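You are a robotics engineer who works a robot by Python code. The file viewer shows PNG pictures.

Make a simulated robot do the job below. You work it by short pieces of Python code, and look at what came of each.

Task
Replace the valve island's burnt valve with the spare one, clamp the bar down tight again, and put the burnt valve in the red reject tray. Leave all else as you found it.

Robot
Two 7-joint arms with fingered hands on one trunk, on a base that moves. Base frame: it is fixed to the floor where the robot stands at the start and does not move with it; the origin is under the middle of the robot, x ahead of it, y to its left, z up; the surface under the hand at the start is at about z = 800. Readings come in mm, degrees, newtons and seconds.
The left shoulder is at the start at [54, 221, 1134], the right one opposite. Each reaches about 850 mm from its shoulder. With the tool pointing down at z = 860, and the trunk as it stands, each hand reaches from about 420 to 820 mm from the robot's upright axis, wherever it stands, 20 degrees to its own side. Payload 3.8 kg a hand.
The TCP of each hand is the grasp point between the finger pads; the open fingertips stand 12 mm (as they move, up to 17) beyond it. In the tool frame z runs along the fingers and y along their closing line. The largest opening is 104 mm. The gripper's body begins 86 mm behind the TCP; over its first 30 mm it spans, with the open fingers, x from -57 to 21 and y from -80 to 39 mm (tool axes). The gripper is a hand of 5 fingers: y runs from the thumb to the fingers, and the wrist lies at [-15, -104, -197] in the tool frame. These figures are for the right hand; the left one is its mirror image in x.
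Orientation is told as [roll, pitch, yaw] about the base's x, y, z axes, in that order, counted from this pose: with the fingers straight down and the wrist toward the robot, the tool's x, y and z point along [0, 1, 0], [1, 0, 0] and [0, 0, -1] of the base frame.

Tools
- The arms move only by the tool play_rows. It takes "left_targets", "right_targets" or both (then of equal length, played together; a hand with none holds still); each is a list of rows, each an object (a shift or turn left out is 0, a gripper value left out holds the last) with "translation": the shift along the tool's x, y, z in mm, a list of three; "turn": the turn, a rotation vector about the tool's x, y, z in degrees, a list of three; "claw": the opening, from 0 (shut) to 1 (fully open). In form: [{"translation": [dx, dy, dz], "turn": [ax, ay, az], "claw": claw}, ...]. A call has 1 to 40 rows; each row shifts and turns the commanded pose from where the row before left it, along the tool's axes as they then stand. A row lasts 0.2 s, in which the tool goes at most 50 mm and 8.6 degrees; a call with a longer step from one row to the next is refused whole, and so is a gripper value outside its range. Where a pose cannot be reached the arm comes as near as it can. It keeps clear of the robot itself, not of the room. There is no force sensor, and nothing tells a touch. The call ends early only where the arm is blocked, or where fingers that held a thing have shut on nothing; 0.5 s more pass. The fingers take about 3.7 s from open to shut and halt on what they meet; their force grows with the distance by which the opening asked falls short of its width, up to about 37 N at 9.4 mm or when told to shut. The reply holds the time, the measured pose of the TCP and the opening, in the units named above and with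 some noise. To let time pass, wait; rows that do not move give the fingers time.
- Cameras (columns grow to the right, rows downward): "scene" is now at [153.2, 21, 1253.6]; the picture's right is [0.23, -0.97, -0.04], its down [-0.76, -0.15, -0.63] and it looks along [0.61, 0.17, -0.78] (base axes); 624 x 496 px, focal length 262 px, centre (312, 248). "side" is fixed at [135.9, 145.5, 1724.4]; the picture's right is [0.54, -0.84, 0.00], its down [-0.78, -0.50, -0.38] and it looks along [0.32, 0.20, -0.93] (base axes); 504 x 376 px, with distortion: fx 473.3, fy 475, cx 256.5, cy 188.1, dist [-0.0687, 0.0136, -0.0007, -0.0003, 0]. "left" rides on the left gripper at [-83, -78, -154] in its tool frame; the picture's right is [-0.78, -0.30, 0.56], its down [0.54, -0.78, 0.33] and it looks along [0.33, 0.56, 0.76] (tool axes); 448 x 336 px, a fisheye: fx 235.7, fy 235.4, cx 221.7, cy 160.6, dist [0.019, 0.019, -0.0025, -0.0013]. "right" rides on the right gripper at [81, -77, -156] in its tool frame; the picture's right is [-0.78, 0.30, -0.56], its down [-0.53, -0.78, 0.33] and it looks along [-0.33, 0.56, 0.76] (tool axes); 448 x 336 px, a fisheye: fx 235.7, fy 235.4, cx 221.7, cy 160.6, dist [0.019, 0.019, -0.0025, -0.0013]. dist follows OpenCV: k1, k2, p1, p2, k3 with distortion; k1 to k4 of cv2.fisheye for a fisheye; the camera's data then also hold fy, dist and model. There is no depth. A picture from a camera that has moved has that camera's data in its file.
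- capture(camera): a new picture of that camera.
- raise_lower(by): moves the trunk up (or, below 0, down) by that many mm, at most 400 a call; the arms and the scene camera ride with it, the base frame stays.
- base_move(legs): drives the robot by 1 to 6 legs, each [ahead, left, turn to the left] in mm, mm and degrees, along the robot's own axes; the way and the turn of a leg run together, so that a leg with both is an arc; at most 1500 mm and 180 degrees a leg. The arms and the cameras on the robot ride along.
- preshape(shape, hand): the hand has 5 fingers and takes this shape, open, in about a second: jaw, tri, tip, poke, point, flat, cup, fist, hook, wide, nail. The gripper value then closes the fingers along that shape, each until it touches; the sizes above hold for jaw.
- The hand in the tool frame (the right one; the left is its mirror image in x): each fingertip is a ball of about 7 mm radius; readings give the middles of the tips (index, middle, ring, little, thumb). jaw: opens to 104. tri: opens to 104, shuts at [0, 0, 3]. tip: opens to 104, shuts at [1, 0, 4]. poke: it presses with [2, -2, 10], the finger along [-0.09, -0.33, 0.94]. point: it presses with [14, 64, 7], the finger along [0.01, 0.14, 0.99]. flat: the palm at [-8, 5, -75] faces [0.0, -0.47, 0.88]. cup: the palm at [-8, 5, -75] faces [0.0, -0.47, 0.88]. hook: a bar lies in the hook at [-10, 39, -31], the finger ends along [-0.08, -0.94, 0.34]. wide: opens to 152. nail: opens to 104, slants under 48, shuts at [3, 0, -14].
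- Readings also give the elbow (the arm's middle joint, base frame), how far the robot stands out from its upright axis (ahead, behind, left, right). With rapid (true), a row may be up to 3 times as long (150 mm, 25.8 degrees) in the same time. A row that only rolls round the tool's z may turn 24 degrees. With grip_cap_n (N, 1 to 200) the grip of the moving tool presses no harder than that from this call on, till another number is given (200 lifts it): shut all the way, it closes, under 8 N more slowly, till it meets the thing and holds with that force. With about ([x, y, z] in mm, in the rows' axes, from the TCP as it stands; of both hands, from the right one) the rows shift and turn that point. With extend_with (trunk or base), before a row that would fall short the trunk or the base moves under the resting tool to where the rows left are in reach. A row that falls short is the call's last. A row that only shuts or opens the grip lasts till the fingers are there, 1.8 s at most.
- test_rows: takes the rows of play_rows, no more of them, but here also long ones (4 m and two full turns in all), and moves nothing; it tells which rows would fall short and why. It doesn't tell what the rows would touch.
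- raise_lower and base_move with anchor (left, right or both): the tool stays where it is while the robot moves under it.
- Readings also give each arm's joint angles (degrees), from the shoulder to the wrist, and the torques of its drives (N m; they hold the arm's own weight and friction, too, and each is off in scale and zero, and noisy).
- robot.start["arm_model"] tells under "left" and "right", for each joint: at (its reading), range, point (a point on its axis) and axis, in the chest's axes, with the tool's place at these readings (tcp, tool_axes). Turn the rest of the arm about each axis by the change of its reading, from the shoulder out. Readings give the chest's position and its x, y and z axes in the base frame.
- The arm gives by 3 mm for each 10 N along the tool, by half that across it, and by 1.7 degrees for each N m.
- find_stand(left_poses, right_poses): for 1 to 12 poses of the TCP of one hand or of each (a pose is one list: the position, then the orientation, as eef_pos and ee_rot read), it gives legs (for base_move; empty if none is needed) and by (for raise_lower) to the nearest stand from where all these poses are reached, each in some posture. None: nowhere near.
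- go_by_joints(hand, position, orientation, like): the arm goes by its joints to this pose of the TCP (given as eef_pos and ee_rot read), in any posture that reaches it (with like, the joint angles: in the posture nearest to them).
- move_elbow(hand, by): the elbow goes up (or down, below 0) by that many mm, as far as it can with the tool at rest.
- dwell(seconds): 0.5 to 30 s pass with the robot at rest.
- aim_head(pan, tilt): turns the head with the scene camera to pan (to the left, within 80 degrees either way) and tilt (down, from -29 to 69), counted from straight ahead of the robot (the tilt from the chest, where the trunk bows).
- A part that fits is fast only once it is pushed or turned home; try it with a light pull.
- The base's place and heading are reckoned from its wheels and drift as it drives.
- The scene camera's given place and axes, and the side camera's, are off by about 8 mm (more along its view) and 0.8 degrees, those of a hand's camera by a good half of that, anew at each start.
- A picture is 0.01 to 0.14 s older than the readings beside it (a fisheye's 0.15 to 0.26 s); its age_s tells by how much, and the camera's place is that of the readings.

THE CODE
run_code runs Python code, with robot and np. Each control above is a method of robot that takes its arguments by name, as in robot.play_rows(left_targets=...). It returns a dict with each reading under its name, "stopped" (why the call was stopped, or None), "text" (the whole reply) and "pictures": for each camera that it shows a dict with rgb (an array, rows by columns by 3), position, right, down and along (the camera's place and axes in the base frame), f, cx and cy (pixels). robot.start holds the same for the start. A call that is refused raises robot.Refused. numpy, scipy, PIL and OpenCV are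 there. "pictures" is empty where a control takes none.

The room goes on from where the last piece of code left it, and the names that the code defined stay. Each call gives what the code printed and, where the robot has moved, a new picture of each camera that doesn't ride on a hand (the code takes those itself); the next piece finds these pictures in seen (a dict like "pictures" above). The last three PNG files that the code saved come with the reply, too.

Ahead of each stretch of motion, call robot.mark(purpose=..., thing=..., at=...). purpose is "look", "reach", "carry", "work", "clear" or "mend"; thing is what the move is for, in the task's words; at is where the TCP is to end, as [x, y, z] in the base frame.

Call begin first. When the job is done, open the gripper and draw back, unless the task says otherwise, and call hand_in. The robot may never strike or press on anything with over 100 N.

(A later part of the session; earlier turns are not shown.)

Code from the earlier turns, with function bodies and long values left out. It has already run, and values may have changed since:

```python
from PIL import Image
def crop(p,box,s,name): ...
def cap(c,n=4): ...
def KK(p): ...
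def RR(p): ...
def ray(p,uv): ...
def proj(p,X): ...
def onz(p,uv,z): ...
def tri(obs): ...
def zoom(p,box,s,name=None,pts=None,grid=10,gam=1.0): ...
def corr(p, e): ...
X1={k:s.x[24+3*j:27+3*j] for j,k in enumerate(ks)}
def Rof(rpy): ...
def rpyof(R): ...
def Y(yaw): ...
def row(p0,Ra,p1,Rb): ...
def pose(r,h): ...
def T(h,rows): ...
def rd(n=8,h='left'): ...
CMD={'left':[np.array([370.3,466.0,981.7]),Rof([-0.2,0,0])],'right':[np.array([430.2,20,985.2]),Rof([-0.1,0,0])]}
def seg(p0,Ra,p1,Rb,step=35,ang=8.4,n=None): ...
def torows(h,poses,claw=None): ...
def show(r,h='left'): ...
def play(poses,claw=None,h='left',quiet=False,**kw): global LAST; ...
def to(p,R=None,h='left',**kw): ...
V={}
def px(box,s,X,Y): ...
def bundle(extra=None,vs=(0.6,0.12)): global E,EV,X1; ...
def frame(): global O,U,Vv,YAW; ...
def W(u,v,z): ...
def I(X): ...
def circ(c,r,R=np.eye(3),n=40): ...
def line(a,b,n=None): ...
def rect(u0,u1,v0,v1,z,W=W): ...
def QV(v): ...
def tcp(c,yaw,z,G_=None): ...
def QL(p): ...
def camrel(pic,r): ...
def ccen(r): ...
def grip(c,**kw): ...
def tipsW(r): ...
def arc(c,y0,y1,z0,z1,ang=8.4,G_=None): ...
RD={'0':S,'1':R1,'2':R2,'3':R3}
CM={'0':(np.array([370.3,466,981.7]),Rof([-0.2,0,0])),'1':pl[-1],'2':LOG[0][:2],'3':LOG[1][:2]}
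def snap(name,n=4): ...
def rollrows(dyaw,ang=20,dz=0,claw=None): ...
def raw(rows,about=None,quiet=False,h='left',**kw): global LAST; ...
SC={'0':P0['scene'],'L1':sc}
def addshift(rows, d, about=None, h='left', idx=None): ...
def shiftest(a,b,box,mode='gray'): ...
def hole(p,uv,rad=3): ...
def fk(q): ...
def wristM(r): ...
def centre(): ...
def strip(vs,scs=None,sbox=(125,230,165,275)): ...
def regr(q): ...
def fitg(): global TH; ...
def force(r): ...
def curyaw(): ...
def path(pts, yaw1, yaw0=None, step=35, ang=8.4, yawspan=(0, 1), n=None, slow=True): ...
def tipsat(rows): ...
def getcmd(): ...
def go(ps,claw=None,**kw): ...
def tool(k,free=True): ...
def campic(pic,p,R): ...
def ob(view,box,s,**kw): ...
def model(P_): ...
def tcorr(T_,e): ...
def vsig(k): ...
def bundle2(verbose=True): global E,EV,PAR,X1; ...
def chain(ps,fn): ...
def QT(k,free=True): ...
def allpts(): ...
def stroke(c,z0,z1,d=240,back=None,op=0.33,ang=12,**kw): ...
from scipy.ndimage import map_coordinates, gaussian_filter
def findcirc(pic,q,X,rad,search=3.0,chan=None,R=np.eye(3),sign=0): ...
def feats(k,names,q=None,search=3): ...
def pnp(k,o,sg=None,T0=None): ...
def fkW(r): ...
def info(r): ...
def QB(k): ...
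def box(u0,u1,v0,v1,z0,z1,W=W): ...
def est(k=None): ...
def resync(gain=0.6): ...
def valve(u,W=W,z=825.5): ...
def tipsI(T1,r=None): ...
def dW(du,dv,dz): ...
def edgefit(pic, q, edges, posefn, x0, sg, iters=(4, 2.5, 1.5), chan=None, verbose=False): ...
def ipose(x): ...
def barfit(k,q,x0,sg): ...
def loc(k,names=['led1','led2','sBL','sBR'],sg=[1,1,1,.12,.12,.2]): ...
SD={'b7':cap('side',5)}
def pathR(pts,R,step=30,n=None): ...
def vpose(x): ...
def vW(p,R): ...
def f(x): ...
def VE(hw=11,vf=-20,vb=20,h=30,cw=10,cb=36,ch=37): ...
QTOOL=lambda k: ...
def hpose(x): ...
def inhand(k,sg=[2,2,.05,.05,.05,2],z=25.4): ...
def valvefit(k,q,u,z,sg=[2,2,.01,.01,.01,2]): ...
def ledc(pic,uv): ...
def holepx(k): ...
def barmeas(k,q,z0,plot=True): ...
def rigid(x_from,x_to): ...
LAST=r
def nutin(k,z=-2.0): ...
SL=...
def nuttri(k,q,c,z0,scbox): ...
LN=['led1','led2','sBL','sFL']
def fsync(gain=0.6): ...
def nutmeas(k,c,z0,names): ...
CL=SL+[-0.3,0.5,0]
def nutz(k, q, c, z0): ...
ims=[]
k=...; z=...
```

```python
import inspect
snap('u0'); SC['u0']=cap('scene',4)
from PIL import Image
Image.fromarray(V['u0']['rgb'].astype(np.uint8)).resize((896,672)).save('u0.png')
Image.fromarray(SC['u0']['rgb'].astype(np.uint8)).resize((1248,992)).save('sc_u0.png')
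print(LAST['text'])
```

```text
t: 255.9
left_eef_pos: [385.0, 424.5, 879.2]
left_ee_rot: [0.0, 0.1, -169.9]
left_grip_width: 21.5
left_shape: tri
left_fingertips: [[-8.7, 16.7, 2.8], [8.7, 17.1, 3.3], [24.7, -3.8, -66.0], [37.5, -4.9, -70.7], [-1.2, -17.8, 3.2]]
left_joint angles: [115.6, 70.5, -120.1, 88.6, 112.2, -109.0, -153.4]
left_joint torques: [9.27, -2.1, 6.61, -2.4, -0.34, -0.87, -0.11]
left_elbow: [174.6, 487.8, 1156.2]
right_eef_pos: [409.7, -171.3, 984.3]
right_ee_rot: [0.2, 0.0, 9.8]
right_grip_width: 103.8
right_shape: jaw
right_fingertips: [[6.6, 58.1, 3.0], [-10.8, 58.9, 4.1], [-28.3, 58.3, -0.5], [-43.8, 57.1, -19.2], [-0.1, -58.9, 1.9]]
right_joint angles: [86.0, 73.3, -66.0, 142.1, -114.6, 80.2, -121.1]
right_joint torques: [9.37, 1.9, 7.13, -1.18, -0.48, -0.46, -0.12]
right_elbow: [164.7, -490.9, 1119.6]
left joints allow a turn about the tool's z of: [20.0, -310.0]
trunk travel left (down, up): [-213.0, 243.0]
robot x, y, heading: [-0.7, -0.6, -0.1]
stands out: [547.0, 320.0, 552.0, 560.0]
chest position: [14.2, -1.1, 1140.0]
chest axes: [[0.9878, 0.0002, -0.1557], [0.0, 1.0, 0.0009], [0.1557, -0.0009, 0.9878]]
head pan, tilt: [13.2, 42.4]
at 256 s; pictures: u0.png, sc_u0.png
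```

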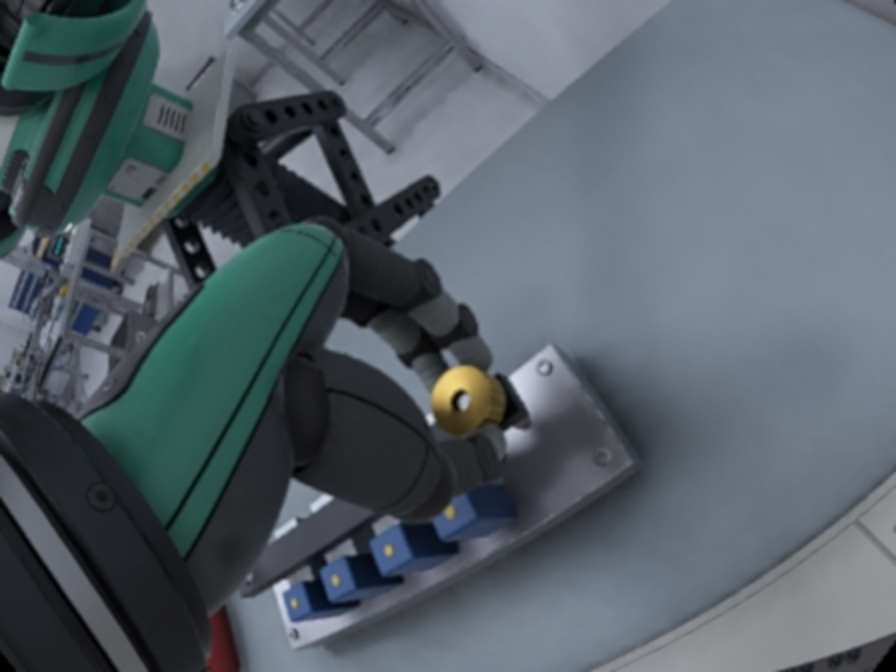

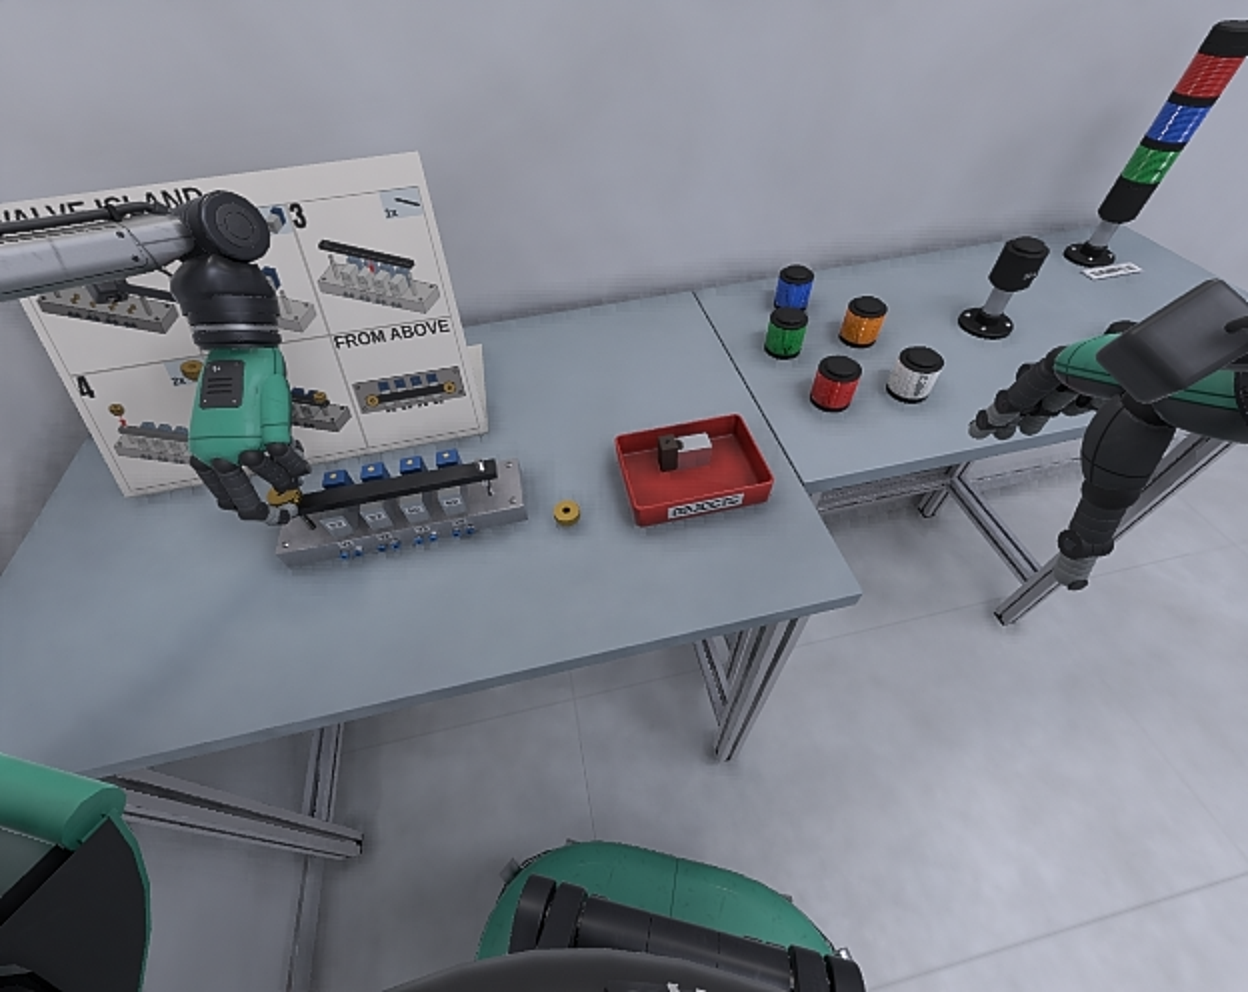

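```python
zoom(SC['0'],(0,70,260,260),5,'a.png',grid=0)
print(list(V)); print(list(SC))
```

```text
['0', '1', '2', '3', '4', '5', '6', '7', '8', '9', '10', '11', '12', '13', '14', '15', '16', '17', '18', 'r1', 'r2', 'r3', 'r4', 'r5', 'r6', 'r7', 'r8', 'b1', 'b2', 'b3', 'b4', 'b5', 'b6', 'b7', 'b8', 'b9', 'b10', 'v1', 'v2', 'v3', 'v4', 'v5', 's1', 's2', 's3', 's4', 's5', 's6', 'c1', 'c2', 'c3', 'c4', 'c5', 'c6', 'c7', 'c8', 'n1', 'n2', 'n3', 'n4', 't1', 't2', 't3', 't4', 't4b', 'u0']
['0', 'L1', 'L2', 'L3', 'L4', 'L5', 'L6', 'L7', 'L8', 'L9', 'R1', 'b1', 'b2', 'b7', 'b8', 'b10', 'v3', 'v4', 's3', 's4', 'c1', 'c3', 'c4', 'c6', 'n3', 'n4', 't2', 't4', 'u0']
at 256 s; pictures: a.png
```

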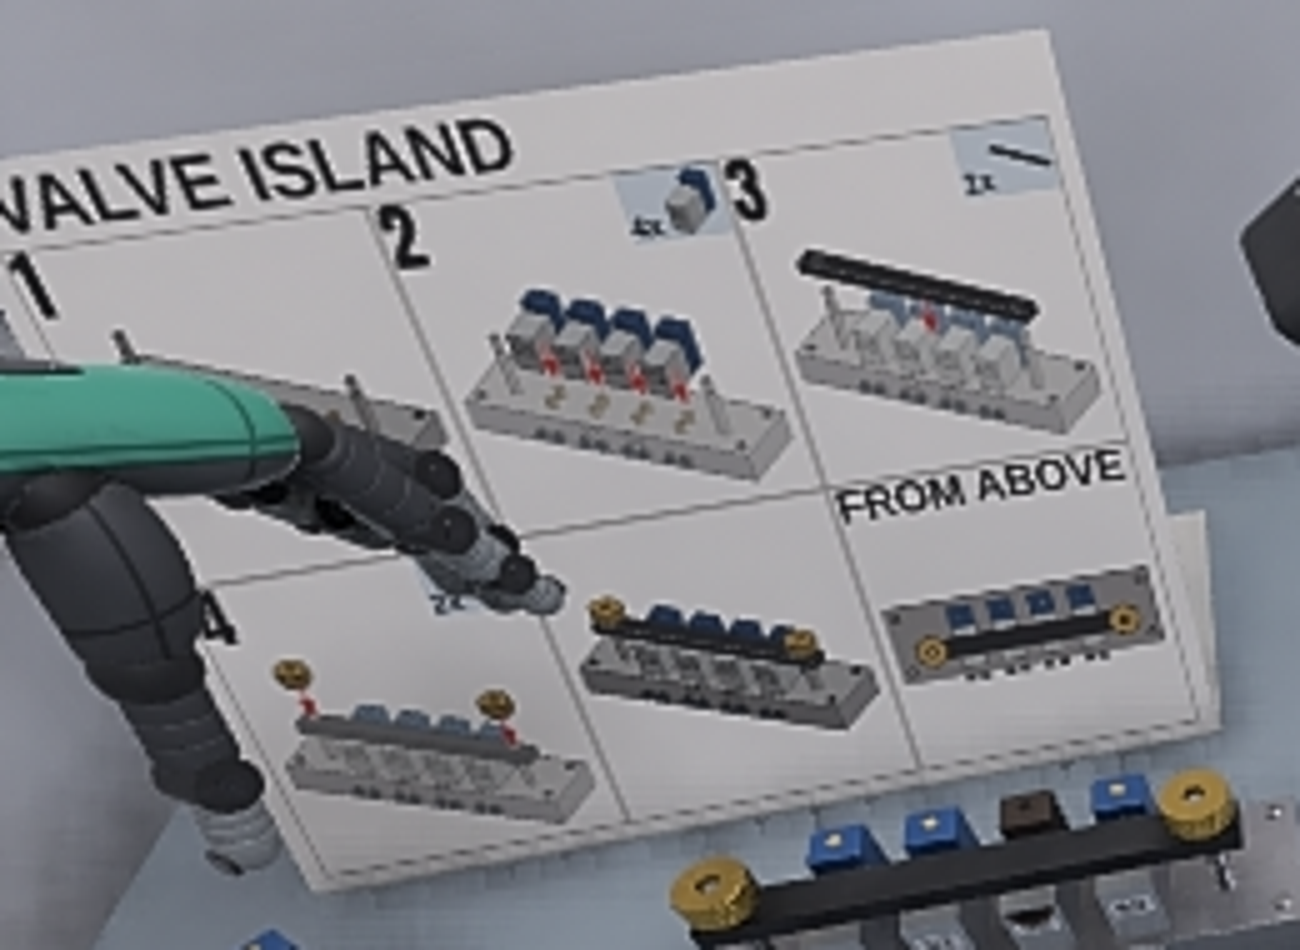

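```python
robot.mark(purpose='work',thing='left clamp nut',at=[384.5,424.8,879])
fsync()
r=stroke(CL,880,878.9,d=-260,ang=13,grip_cap_n=15)
snap('t5'); SC['t5']=cap('scene',4)
strip(['t3','t4','t5','3'],['0','t4','t5'])
print(est())
```

```text
fsync [-0.66 -0.28 -0.46]
t 265.4 stop None pos [385.5, 424.3, 876.9] rot [0.2, -0.1, -170.1] | cmd [385.5 425.2 878.9] [   0.    0. -170.] w 21.2
   tips [-9.0, 17.0, 4.2] [8.6, 17.7, 3.4] [1.4, -17.6, 3.2] q [115.2, 70.4, -120.0, 88.4, 112.3, -109.0, -153.7] tau [8.22, -1.99, 5.78, -2.56, -0.4, -0.94, -0.1] elbow [177.1, 488.9, 1153.8] chest [14.3, -0.9, 1139.5]
    ["left joints allow a turn about the tool's z of: [20.0, -310.0]"]
   F [-1.2  3.7 -2.2] M [-0.63 -0.73  0.43] FK-cmd [-2.03 -1.18 -1.06] read-cmd [-0.03 -0.95 -2.  ] pitch 0.1562
(array([384.92, 423.88, 877.32]), array([[ 0.17, -0.99, -0.  ],
       [-0.98, -0.17, -0.  ],
       [ 0.  ,  0.  , -1.  ]]))
at 265 s; pictures: scene, side, b.png
```

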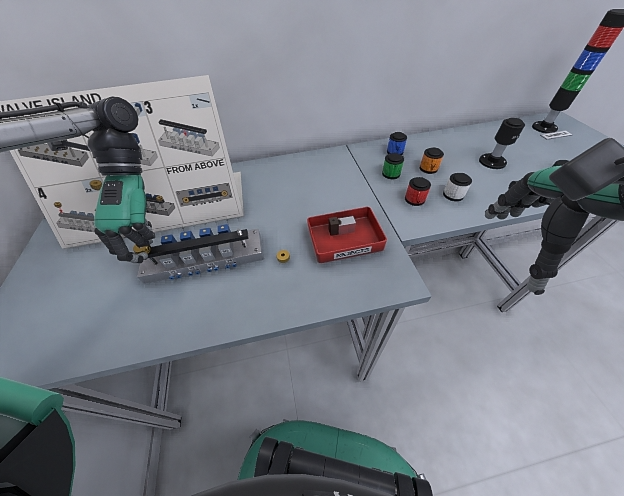

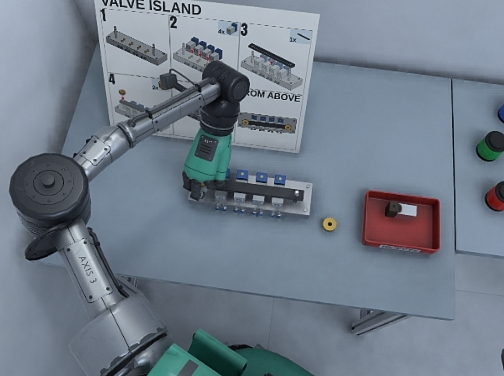

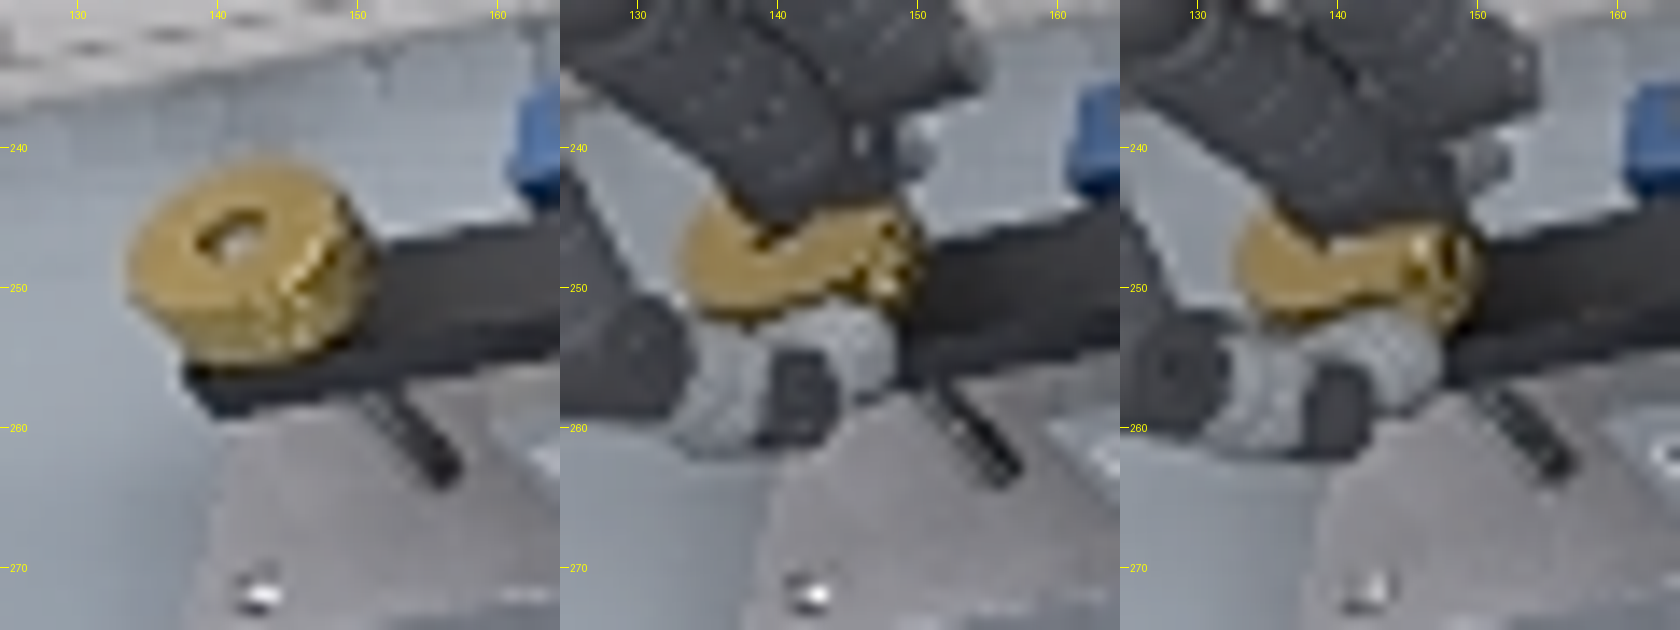

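```python
Image.fromarray(np.hstack([np.array(zoom(V[k],(205,170,265,235),8,gam=0.6)) for k in ['t3','t4','t5']])).save('a1.png')
Image.fromarray(np.hstack([np.array(zoom(SC[k],(210,215,265,260),10,gam=0.6)) for k in ['0','t4','t5']])).save('b1.png')
for k in ['t1','t2','t3','t4','t5']:
    print(k,RD[k]['left_fingertips'],RD[k]['left_ee_rot'],wristM(RD[k])[0],RD[k]['left_joint torques'])
for k in ['2','3','4','5','6']:
    print(k,RD[k]['left_fingertips'],RD[k]['left_ee_rot'],wristM(RD[k])[0],RD[k]['left_joint torques']) if k in RD else None
```

```text
t1 [[-9.4, 17.8, 3.8], [8.1, 17.6, 3.0], [24.4, -4.2, -64.5], [36.9, -4.6, -70.2], [-1.3, -18.1, 3.2]] [0.2, 0.1, -169.9] [-0.05  0.67 -0.28] [7.45, -3.78, 5.84, -0.49, 0.76, 0.27, -0.38]
t2 [[-8.3, 16.5, 4.2], [8.4, 18.0, 2.5], [25.5, -3.9, -65.5], [37.0, -5.2, -70.8], [0.5, -17.7, 3.3]] [0.3, 0.2, -169.6] [-0.22  1.04 -0.51] [9.53, -4.68, 7.72, -0.37, 1.2, 0.32, -0.42]
t3 [[-8.1, 16.0, 5.2], [10.2, 16.2, 4.0], [25.3, -4.4, -65.3], [37.0, -5.2, -70.8], [-0.9, -19.4, 3.2]] [0.1, 0.0, -169.8] [-0.26 -0.64  0.36] [9.49, -2.98, 7.13, -2.66, -0.45, -0.56, -0.1]
t4 [[-8.7, 16.7, 2.8], [8.7, 17.1, 3.3], [24.7, -3.8, -66.0], [37.5, -4.9, -70.7], [-1.2, -17.8, 3.2]] [0.0, 0.1, -169.9] [-0.59 -0.66  0.38] [9.27, -2.1, 6.61, -2.4, -0.34, -0.87, -0.11]
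t5 [[-9.0, 17.0, 4.2], [8.6, 17.7, 3.4], [25.4, -3.4, -64.8], [36.7, -6.3, -70.1], [1.4, -17.6, 3.2]] [0.2, -0.1, -170.1] [-0.63 -0.73  0.43] [8.22, -1.99, 5.78, -2.56, -0.4, -0.94, -0.1]
2 [[-8.8, 27.3, 4.5], [9.0, 28.3, 4.2], [24.8, -7.6, -55.1], [36.1, -8.3, -61.1], [0.2, -29.1, 2.8]] [0.1, -0.3, -100.2] [-0.69 -0.07  0.02] [6.96, 11.7, 7.12, 0.75, 0.75, -0.12, -0.17]
3 [[-9.6, 16.5, 4.1], [8.6, 16.8, 3.9], [24.5, -6.5, -59.1], [36.1, -8.3, -66.6], [-0.5, -17.6, 2.7]] [0.0, -0.2, -100.2] [-1.37 -0.02 -0.04] [7.43, 11.64, 7.39, 1.41, 1.42, -0.1, -0.16]
4 [[-9.5, 15.0, 2.8], [8.6, 16.8, 3.9], [24.6, -4.5, -66.1], [37.0, -6.1, -71.6], [0.9, -16.5, 2.4]] [-0.3, 0.0, 120.1] [-1.74  0.68 -0.48] [6.75, 1.84, 5.74, -0.97, 0.12, -1.93, -0.23]
5 [[-7.3, 25.8, 3.8], [9.0, 24.8, 3.4], [25.3, -7.5, -56.0], [36.8, -7.4, -62.1], [-0.3, -26.1, 3.4]] [0.2, -0.2, -130.0] [-0.66 -0.09  0.02] [8.14, -1.03, 7.58, -1.27, 0.57, -0.43, -0.16]
6 [[-7.4, 16.1, 3.6], [11.0, 16.3, 3.6], [25.2, -3.5, -66.4], [36.8, -5.0, -70.1], [0.1, -16.4, 1.6]] [-0.8, -0.1, 110.1] [-1.98  0.9  -0.54] [7.26, 1.23, 6.63, -0.53, -0.06, -2.23, -0.31]
at 265 s; pictures: a1.png, b1.png
```

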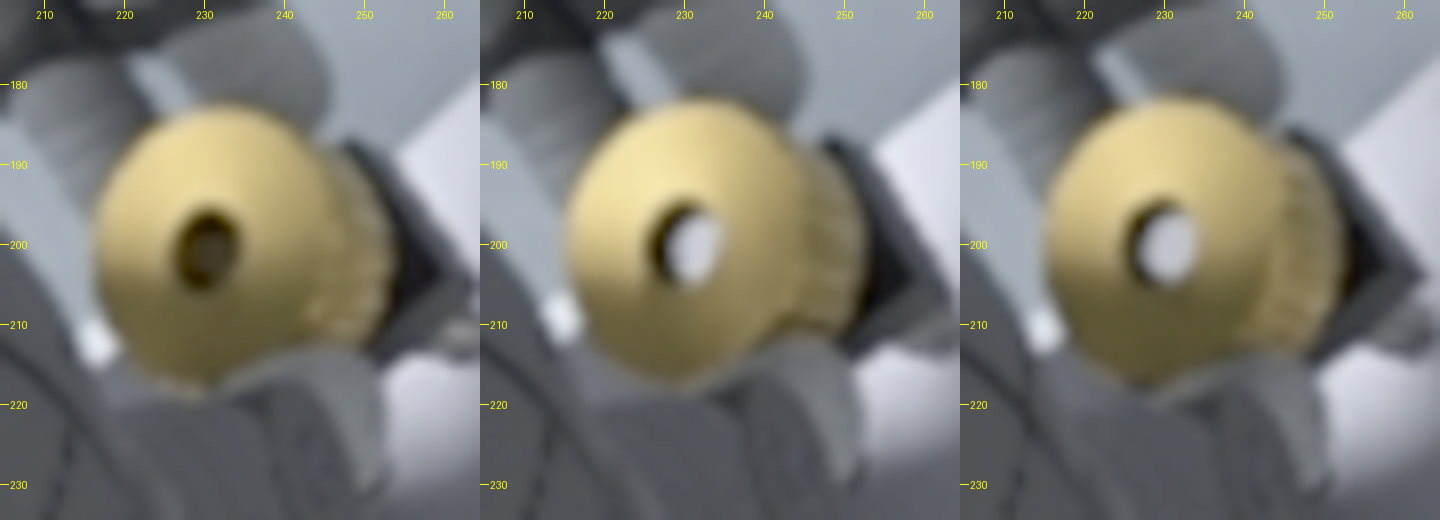

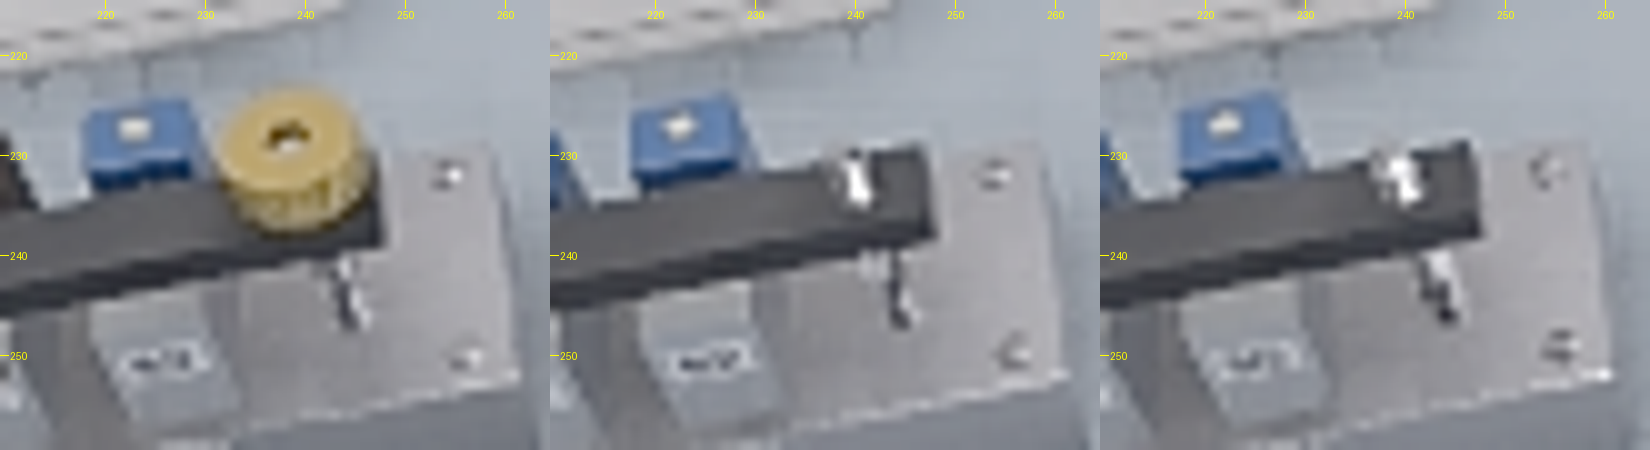

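```python
qs=QV('scene'); bg=shiftest(SC['0'],SC['t5'],(305,225,390,265)); print(bg, shiftest(SC['0'],SC['t5'],(205,255,265,280)))
N2=W(168,-35,816.3)
uv,s=findcirc(SC['t5'],qs,N2,4,3,chan=[1,0,0],sign=1); X=onz(qs,uv-bg,816.3); print(uv,s,X,I(X))
q=QT('r8'); uv,s=findcirc(V['r8'],q,N2,4,6,chan=[1,0,0],sign=1); Xb=onz(q,uv,816.3); print(uv,s,Xb,CM['r8'][0],CM['r7'][0])
for k in ['n1','n2','n3','n4']: print(k,CM[k][0],rpyof(CM[k][1]),RD[k]['left_eef_pos'],RD[k]['left_grip_width'])
N2=(X+Xb)/2
p0=CMD['left'][0].copy()
ps=[(p0,CMD['left'][1])]+[(p0+[0,0,8],Y(-170))]
ps=chain(ps,lambda:path([p0+[2,-4,30],W(0,-15,925),W(130,-30,915),tcp(N2,10,868),tcp(N2,10,831)],10,yaw0=-170,step=30,yawspan=(0,0.85)))
for p,R in ps: print(I(p).round(0),rpyof(R).round(0))
print(T('left',torows('left',ps)))
```

```text
[-0.07 -0.35] [-0.73 -0.3 ]
[282.46 254.46] 7.600741178130951 [460.36 174.22 816.3 ] [166.82 -35.39 816.3 ]
[232.   203.13] 4.138387337509862 [460.05 173.54 816.3 ] [461.03 173.16 815.8 ] [461.03 173.16 817.  ]
n1 [327.09 490.54 830.  ] [0. 0. 0.] [325.5, 492.1, 829.4] 41.9
n2 [327.26 490.17 814.48] [0. 0. 0.] [328.6, 491.6, 813.2] 21.7
n3 [384.98 422.73 896.  ] [ 0.  0. 90.] [385.1, 423.1, 896.0] 21.6
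n4 [385.43 422.18 882.96] [ 0.  0. 90.] [384.3, 422.8, 883.8] 21.6
[-93.   1. 879.] [   0.    0. -170.]
[-93.   1. 887.] [   0.    0. -170.]
[-92.   1. 893.] [   0.    0. -162.]
[-91.   1. 900.] [   0.    0. -154.]
[-89.   1. 906.] [   0.    0. -146.]
[-87.   1. 910.] [   0.    0. -137.]
[-82.   1. 913.] [   0.    0. -129.]
[-74.  -1. 916.] [   0.    0. -121.]
[-61.  -3. 919.] [   0.    0. -113.]
[-44.  -7. 922.] [   0.    0. -105.]
[-24. -11. 924.] [  0.   0. -97.]
[ -4. -14. 925.] [  0.   0. -89.]
[ 16. -17. 925.] [  0.   0. -80.]
[ 38. -20. 924.] [  0.   0. -72.]
[ 60. -22. 923.] [  0.   0. -64.]
[ 82. -24. 921.] [  0.   0. -56.]
[103. -26. 919.] [  0.   0. -48.]
[120. -29. 917.] [  0.   0. -40.]
[134. -31. 914.] [  0.   0. -32.]
[148. -33. 903.] [  0.   0. -23.]
[159. -35. 890.] [  0.   0. -15.]
[166. -37. 877.] [ 0.  0. -7.]
[167. -37. 866.] [0. 0. 1.]
[167. -37. 858.] [0. 0. 9.]
[167. -37. 850.] [ 0.  0. 10.]
[167. -37. 843.] [ 0.  0. 10.]
[167. -37. 837.] [ 0.  0. 10.]
[167. -37. 831.] [ 0.  0. 10.]
every row is in reach
at 265 s; pictures: scene, side
```

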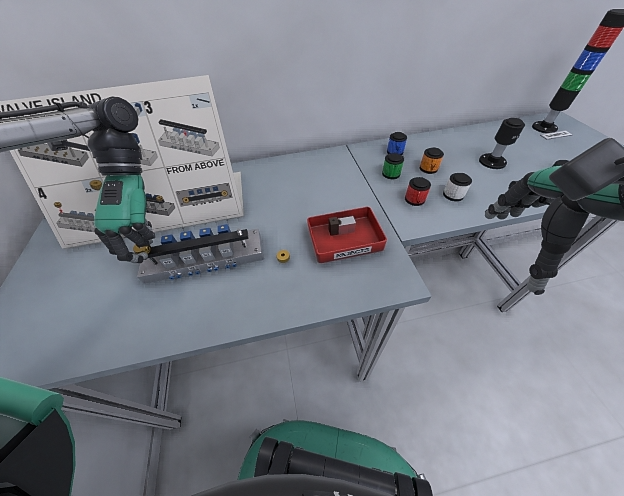

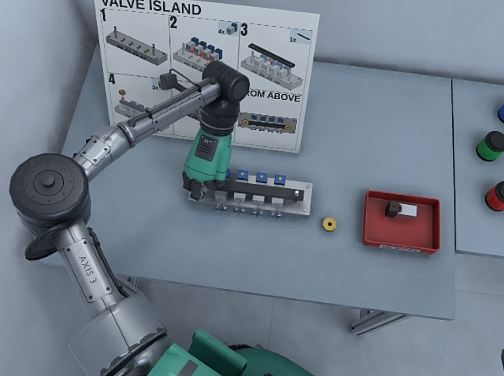

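```python
robot.mark(purpose='reach',thing='right clamp nut',at=[float(x) for x in tcp(N2,10,814.3)])
r=go(ps,0.39)
snap('m1'); SC['m1']=cap('scene',4)
q=QT('m1',False); uv,s=findcirc(V['m1'],q,N2,4,6,chan=[1,0,0],sign=1); Xh=onz(q,uv,816.3); print(uv,s,Xh,est()[0],CMD['left'][0],tool('m1',False)[0])
zoom(V['m1'],(170,140,330,270),6,'a2.png',pts=proj(q,np.vstack([circ(Xh,4),circ(Xh,13)])),gam=0.7)
Image.fromarray(np.hstack([np.array(zoom(SC[k],(125,230,165,275),14,gam=0.7)) for k in ['0','m1']])).save('b2.png')
```

```text
t 272.4 stop None pos [459.4, 174.8, 829.6] rot [0.0, 0.0, 10.1] | cmd [459.2 173.4 831. ] [ 0.  0. 10.] w 41.1
   tips [-8.5, 26.9, 3.7] [9.1, 26.8, 4.5] [1.3, -27.2, 2.3] q [107.0, 57.5, -119.4, 128.9, 39.3, -69.5, 96.7] tau [9.78, -0.09, 6.76, 0.19, -0.73, 0.04, -0.22] elbow [233.9, 452.9, 1143.4] chest [14.9, -0.1, 1140.3]
    ["left joints allow a turn about the tool's z of: [50.0, -90.0]"]
   F [-0.  -0.1 -0. ] M [-0.85 -0.1   0.1 ] FK-cmd [-0.21  1.13 -1.87] read-cmd [ 0.23  1.41 -1.4 ] pitch 0.1556
[241.6 203.6] 4.507736315730156 [459.47 173.27 816.3 ] [459.55 174.15 829.2 ] [459.17 173.39 831.  ] [459.34 174.11 829.24]
at 272 s; pictures: scene, side, a2.png, b2.png
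```

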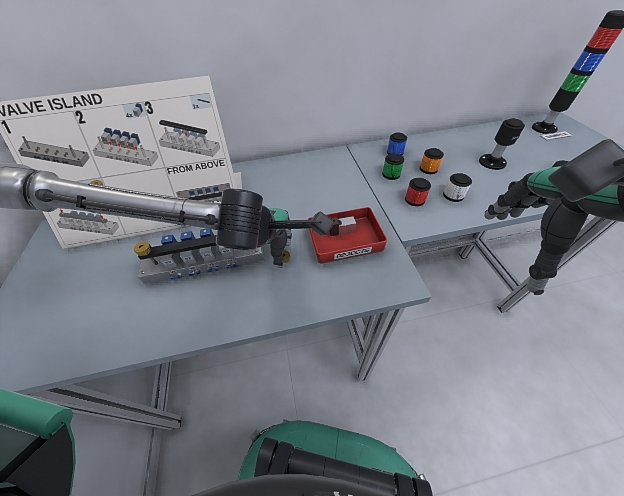

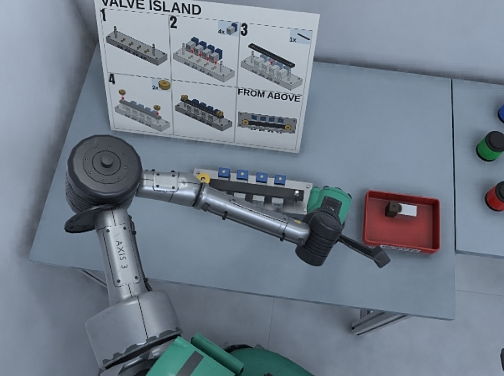

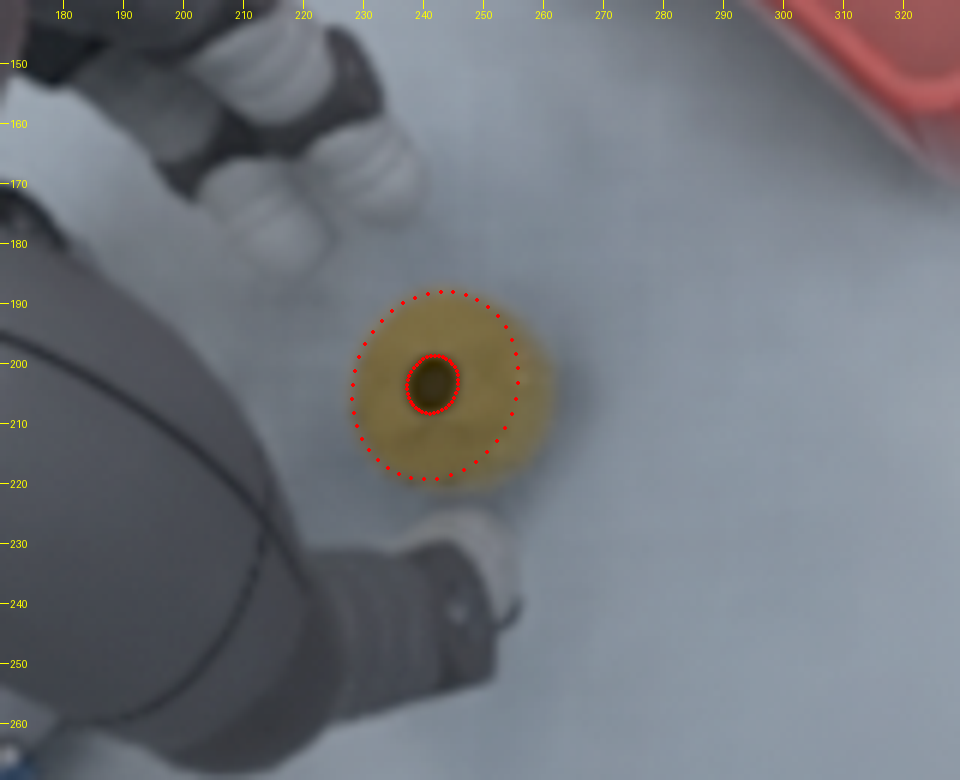

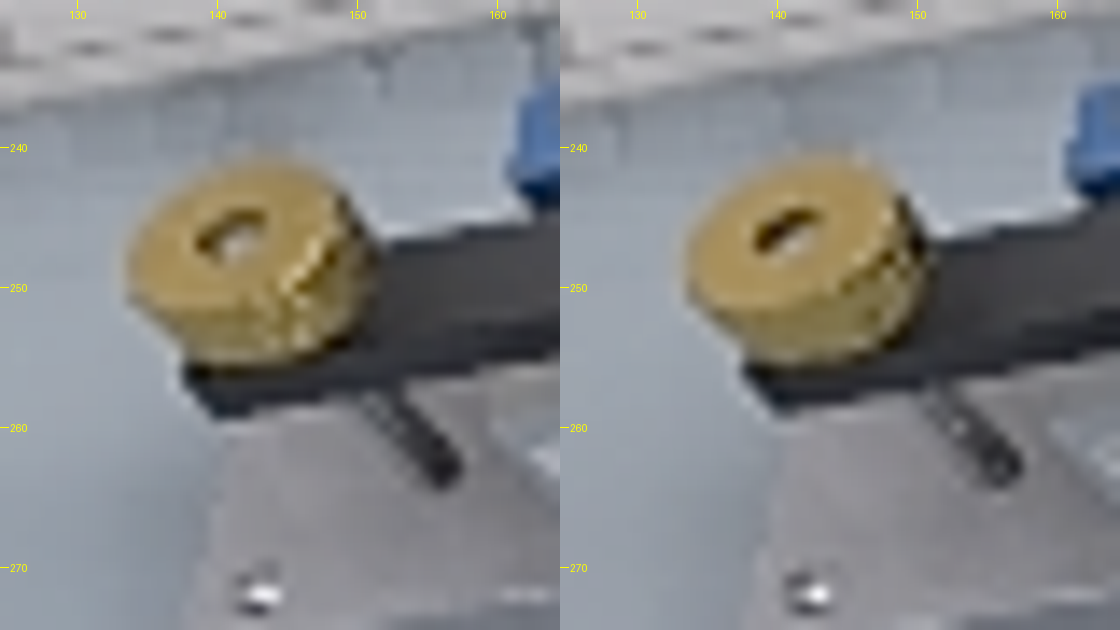

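```python
resync(0.8)
c=(2*Xh+N2)/3
ps=seg(CMD['left'][0],CMD['left'][1],tcp(c,10,814.2),Y(10),n=2)
r=go(ps+[ps[-1]],[0.35,0.35,0.0],grip_cap_n=12)
snap('m2')
print(nutin('m2'),nutin('n2'),nutin('n3'),est()[0])
Image.fromarray(np.hstack([np.array(zoom(V[k],(200,165,275,235),8,gam=0.6)) for k in ['n2','m2']])).save('a3.png')
```

```text
resync [ 0.38  0.75 -1.8 ] [-0.03 -0.02  0.12]
t 274.9 stop None pos [458.6, 173.3, 813.5] rot [0.0, 0.0, 10.1] | cmd [458.7 173.  814.2] [ 0.  0. 10.] w 20.0
   tips [-8.9, 16.8, 3.9] [8.0, 16.5, 3.5] [0.2, -20.0, 3.0] q [104.8, 56.6, -119.9, 128.0, 36.7, -68.9, 98.3] tau [9.84, -0.07, 6.7, -0.01, -0.58, 0.0, -0.21] elbow [236.3, 448.8, 1140.1] chest [14.8, -0.1, 1140.3]
    ["left joints allow a turn about the tool's z of: [50.0, -90.0]"]
   F [ 0.1 -0.  -0.6] M [-0.7  -0.08  0.07] FK-cmd [-0.86 -0.17  0.33] read-cmd [-0.09  0.31 -0.7 ] pitch 0.1555
(array([230.36, 201.14]), array([ 0.63, -0.1 , -2.  ])) (array([230.16, 199.04]), array([ 0.18,  1.53, -2.  ])) (array([229.86, 199.54]), array([ 0.56,  1.29, -2.  ])) [458.6  172.68 814.02]
at 275 s; pictures: scene, side, a3.png
```

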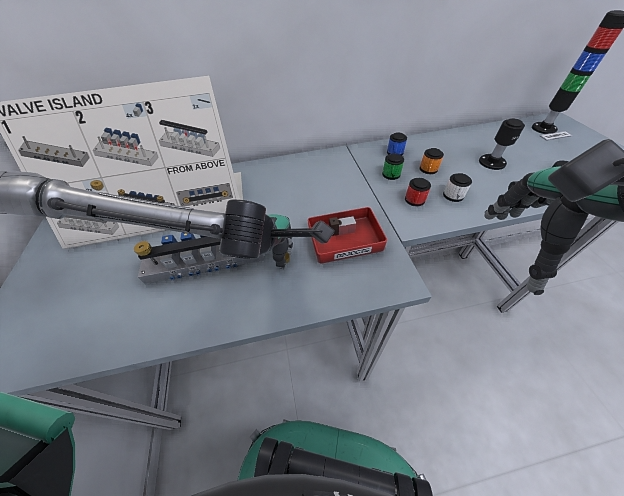

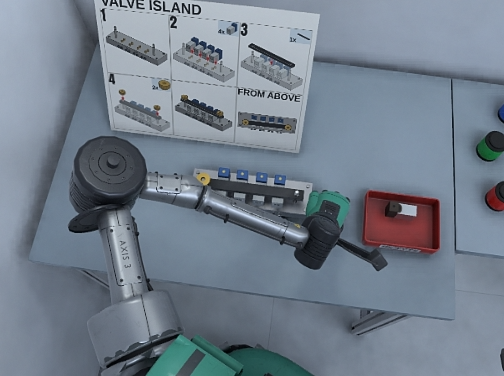

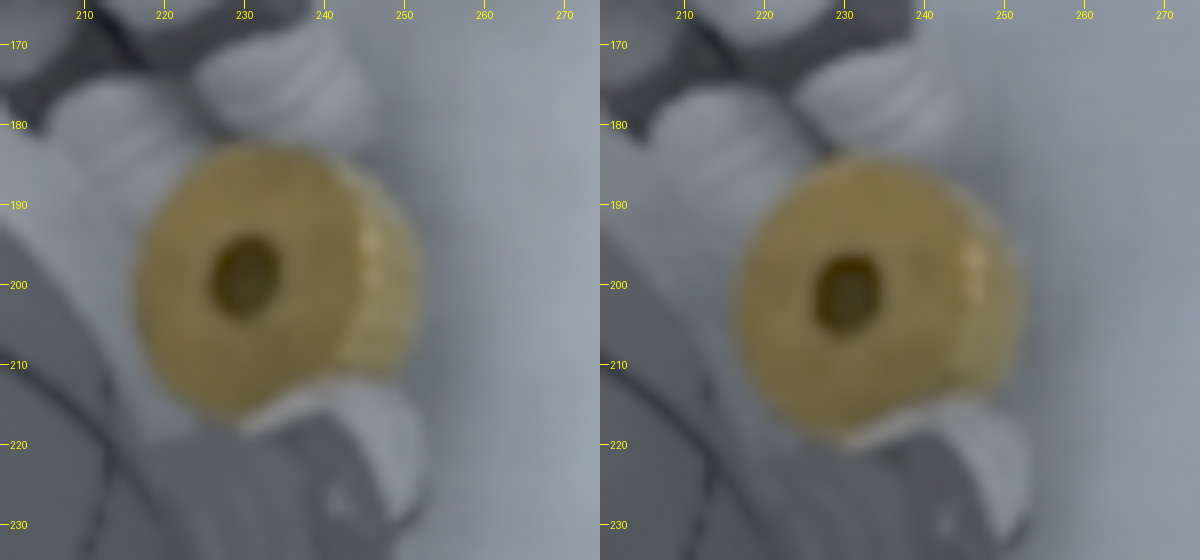

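```python
SR=X1['nutR'].copy()
G=np.array([0.5,0.4,0])
p0=CMD['left'][0].copy()
ps=path([p0+[0,0,30],W(163,-32,885),W(135,-18,908),tcp(SR+dW(6,-3,0),100,904),tcp(SR,100,896.5)],100,yaw0=10,step=20,yawspan=(0.15,0.92))
for p,R in ps: print(I(p).round(0),rpyof(R).round(0))
print(T('left',torows('left',ps)))
robot.mark(purpose='carry',thing='right clamp nut',at=[float(x) for x in tcp(SR,100,883)])
r=go(ps)
snap('m3'); SC['m3']=cap('scene',4)
print(nutin('m3'),est()[0])
T1,q=loc('m3',['led1','led2','led4','sBR','sFR'])
zoom(V['m3'],(150,100,350,280),5,'a4.png',pts=proj(q,np.vstack([circ(np.r_[SR[:2],877.5],4),circ(np.r_[SR[:2],864],4),circ(np.r_[SR[:2],898.5],4)]+[X1[n][None] for n in ['led1','led2','led4','sBR','sFR']])),gam=0.6)
zoom(SC['m3'],(205,195,275,260),12,'b4.png',gam=0.7)
```

```text
[167. -37. 819.] [ 0.  0. 10.]
[167. -37. 825.] [ 0.  0. 10.]
[167. -37. 834.] [ 0.  0. 18.]
[167. -37. 845.] [ 0.  0. 26.]
[167. -36. 860.] [ 0.  0. 34.]
[165. -34. 877.] [ 0.  0. 43.]
[160. -30. 892.] [ 0.  0. 51.]
[146. -23. 905.] [ 0.  0. 59.]
[131. -16. 908.] [ 0.  0. 68.]
[117. -10. 907.] [ 0.  0. 76.]
[106.  -6. 906.] [ 0.  0. 84.]
[ 99.  -3. 904.] [ 0.  0. 93.]
[ 95.  -1. 901.] [  0.   0. 100.]
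[ 92.   0. 896.] [  0.   0. 100.]
every row is in reach
t 278.3 stop None pos [462.1, 256.5, 894.8] rot [0.2, 0.0, 100.1] | cmd [461.9 256.7 896.5] [  0.   0. 100.] w 19.8
   tips [-8.9, 16.8, 3.9] [8.5, 16.3, 3.3] [-0.4, -18.9, 3.4] q [115.1, 44.3, -115.9, 106.6, 84.2, -107.6, 158.5] tau [12.25, -1.1, 6.73, -2.04, -0.31, -0.67, -0.21] elbow [276.4, 402.4, 1186.4] chest [14.9, -0.2, 1140.3]
    ["left joints allow a turn about the tool's z of: [320.0, -20.0]"]
   F [ 0.3  0.3 -0.2] M [-0.77 -0.1   0.09] FK-cmd [-0.71  0.45 -0.7 ] read-cmd [ 0.15 -0.19 -1.7 ] pitch 0.1556
(array([230.56, 201.44]), array([ 0.55, -0.41, -2.  ])) [462.31 257.12 894.99]
m3 tool [ 91.6    0.51 895.25] [  0.18   0.03 100.14] e [ 0.59  0.4  -0.66 -0.04  0.01 -0.05] 0.26
at 278 s; pictures: scene, side, a4.png, b4.png
```

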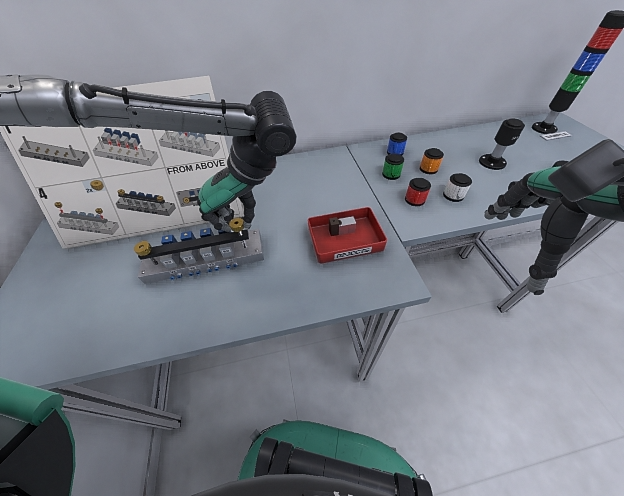

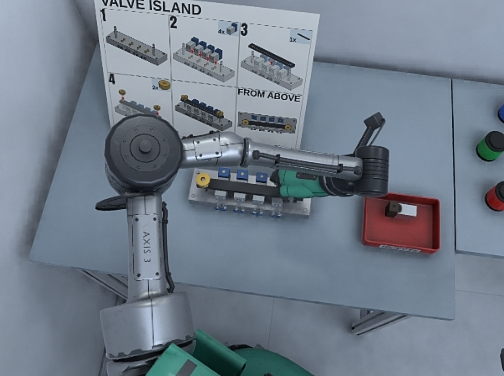

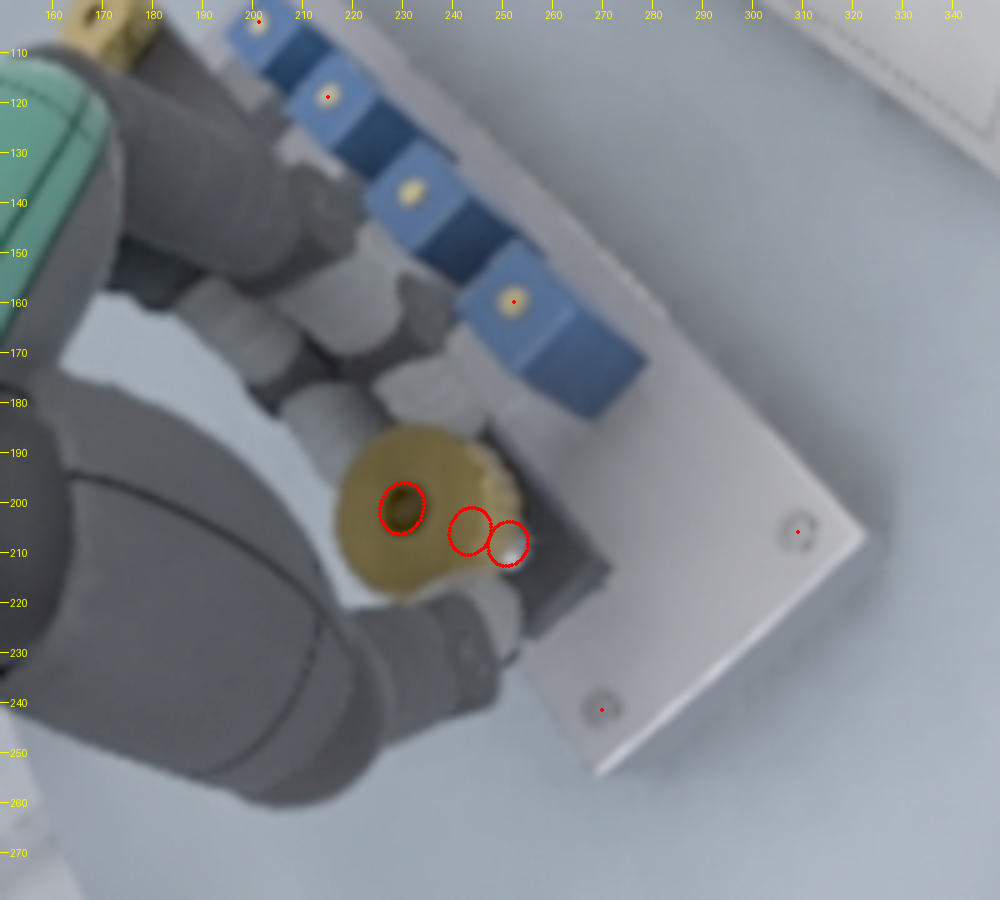

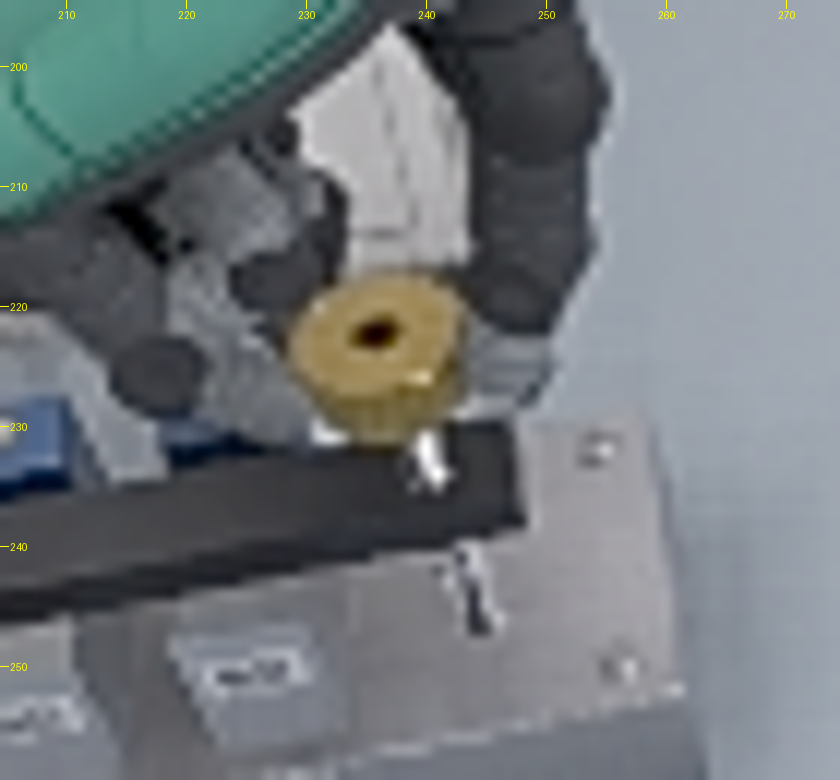

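```python
print(shiftest(SC['0'],SC['m3'],(215,243,265,272)))
Xn=nuttri('m3',q,SR,897.4,(215,243,265,272))
for k in ['n3','n4']:
    T1_,q_=loc(k,['led1','led2','led4','sBL']); nuttri(k,q_,SL,T1_[0][2]+2.2,(140,258,190,283)); print(force(RD[k]))
```

```text
[ 0.04 -0.07]
nut tri [  0.11  -0.15 897.77] [ 0.34  0.27 -0.03 -0.17  0.37] hand only [ -0.1   -0.05 897.4 ]
n3 tool [-90.84  -0.02 896.7 ] [-0.16 -0.19 90.21] e [-0.2   0.68 -1.36 -0.12  0.    0.01] 1.0
nut tri [ -0.44   0.57 898.23] [ 1.12 -0.13 -0.69 -0.31 -0.67] hand only [  0.03   0.07 898.9 ]
[ 0.48  0.38 -0.62]
n4 tool [-90.03  -0.91 884.15] [-0.09 -0.14 90.58] e [-0.11  0.21 -0.16 -0.    0.06 -0.31] 0.58
nut tri [ -0.51  -0.3  886.41] [ 1.71  0.35 -0.83 -0.58  0.06] hand only [ -0.39  -0.51 886.35]
[ 1.32 -2.56 -2.13]
at 278 s; pictures: none, as the robot has not moved
```

```python
CMD['left'][0]=CMD['left'][0]+np.array([0.1,0.3,-1.2])
p0=CMD['left'][0].copy()
r=go([(p0+[0,0.05,-z],CMD['left'][1]) for z in (3.5,7,10,12.3)])
snap('m4'); SC['m4']=cap('scene',4)
print(nutin('m4'),est()[0])
T1,q=loc('m4',['led1','led2','led4','sBR','sFR'])
Xn=nuttri('m4',q,SR,T1[0][2]+2.4,(215,243,265,272))
Image.fromarray(np.hstack([np.array(zoom(V[k],(200,165,275,235),8,gam=0.6)) for k in ['m3','m4']])).save('a5.png')
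Image.fromarray(np.hstack([np.array(zoom(SC[k],(215,210,260,255),12,gam=0.7)) for k in ['0','m4']])).save('b5.png')
```

```text
t 279.3 stop None pos [461.3, 258.0, 883.7] rot [0.2, -0.1, 100.0] | cmd [462. 257. 883.] [  0.   0. 100.] w 19.8
   tips [-8.7, 14.5, 3.9] [8.5, 16.3, 3.3] [-0.4, -18.9, 3.4] q [113.8, 44.1, -116.2, 106.4, 83.2, -106.7, 159.0] tau [13.0, -1.01, 7.02, -1.59, -0.28, -0.54, -0.14] elbow [280.5, 404.1, 1179.6] chest [14.8, -0.1, 1140.3]
    ["left joints allow a turn about the tool's z of: [320.0, -30.0]"]
   F [ 0.5 -0.6  0.6] M [-0.63 -0.15  0.04] FK-cmd [-1.06  0.25  1.92] read-cmd [-0.75  0.96  0.7 ] pitch 0.1555
(array([230.66, 201.44]), array([ 0.47, -0.45, -2.  ])) [461.77 257.55 884.71]
m4 tool [ 91.72   0.72 885.4 ] [  0.19  -0.07 100.01] e [-0.22 -0.36 -0.8  -0.06 -0.01 -0.02] 0.4
nut tri [ -0.07   0.02 887.12] [-0.39 -0.43 -0.01  0.21 -0.68] hand only [  0.33  -0.19 887.8 ]
at 279 s; pictures: scene, side, a5.png, b5.png
```

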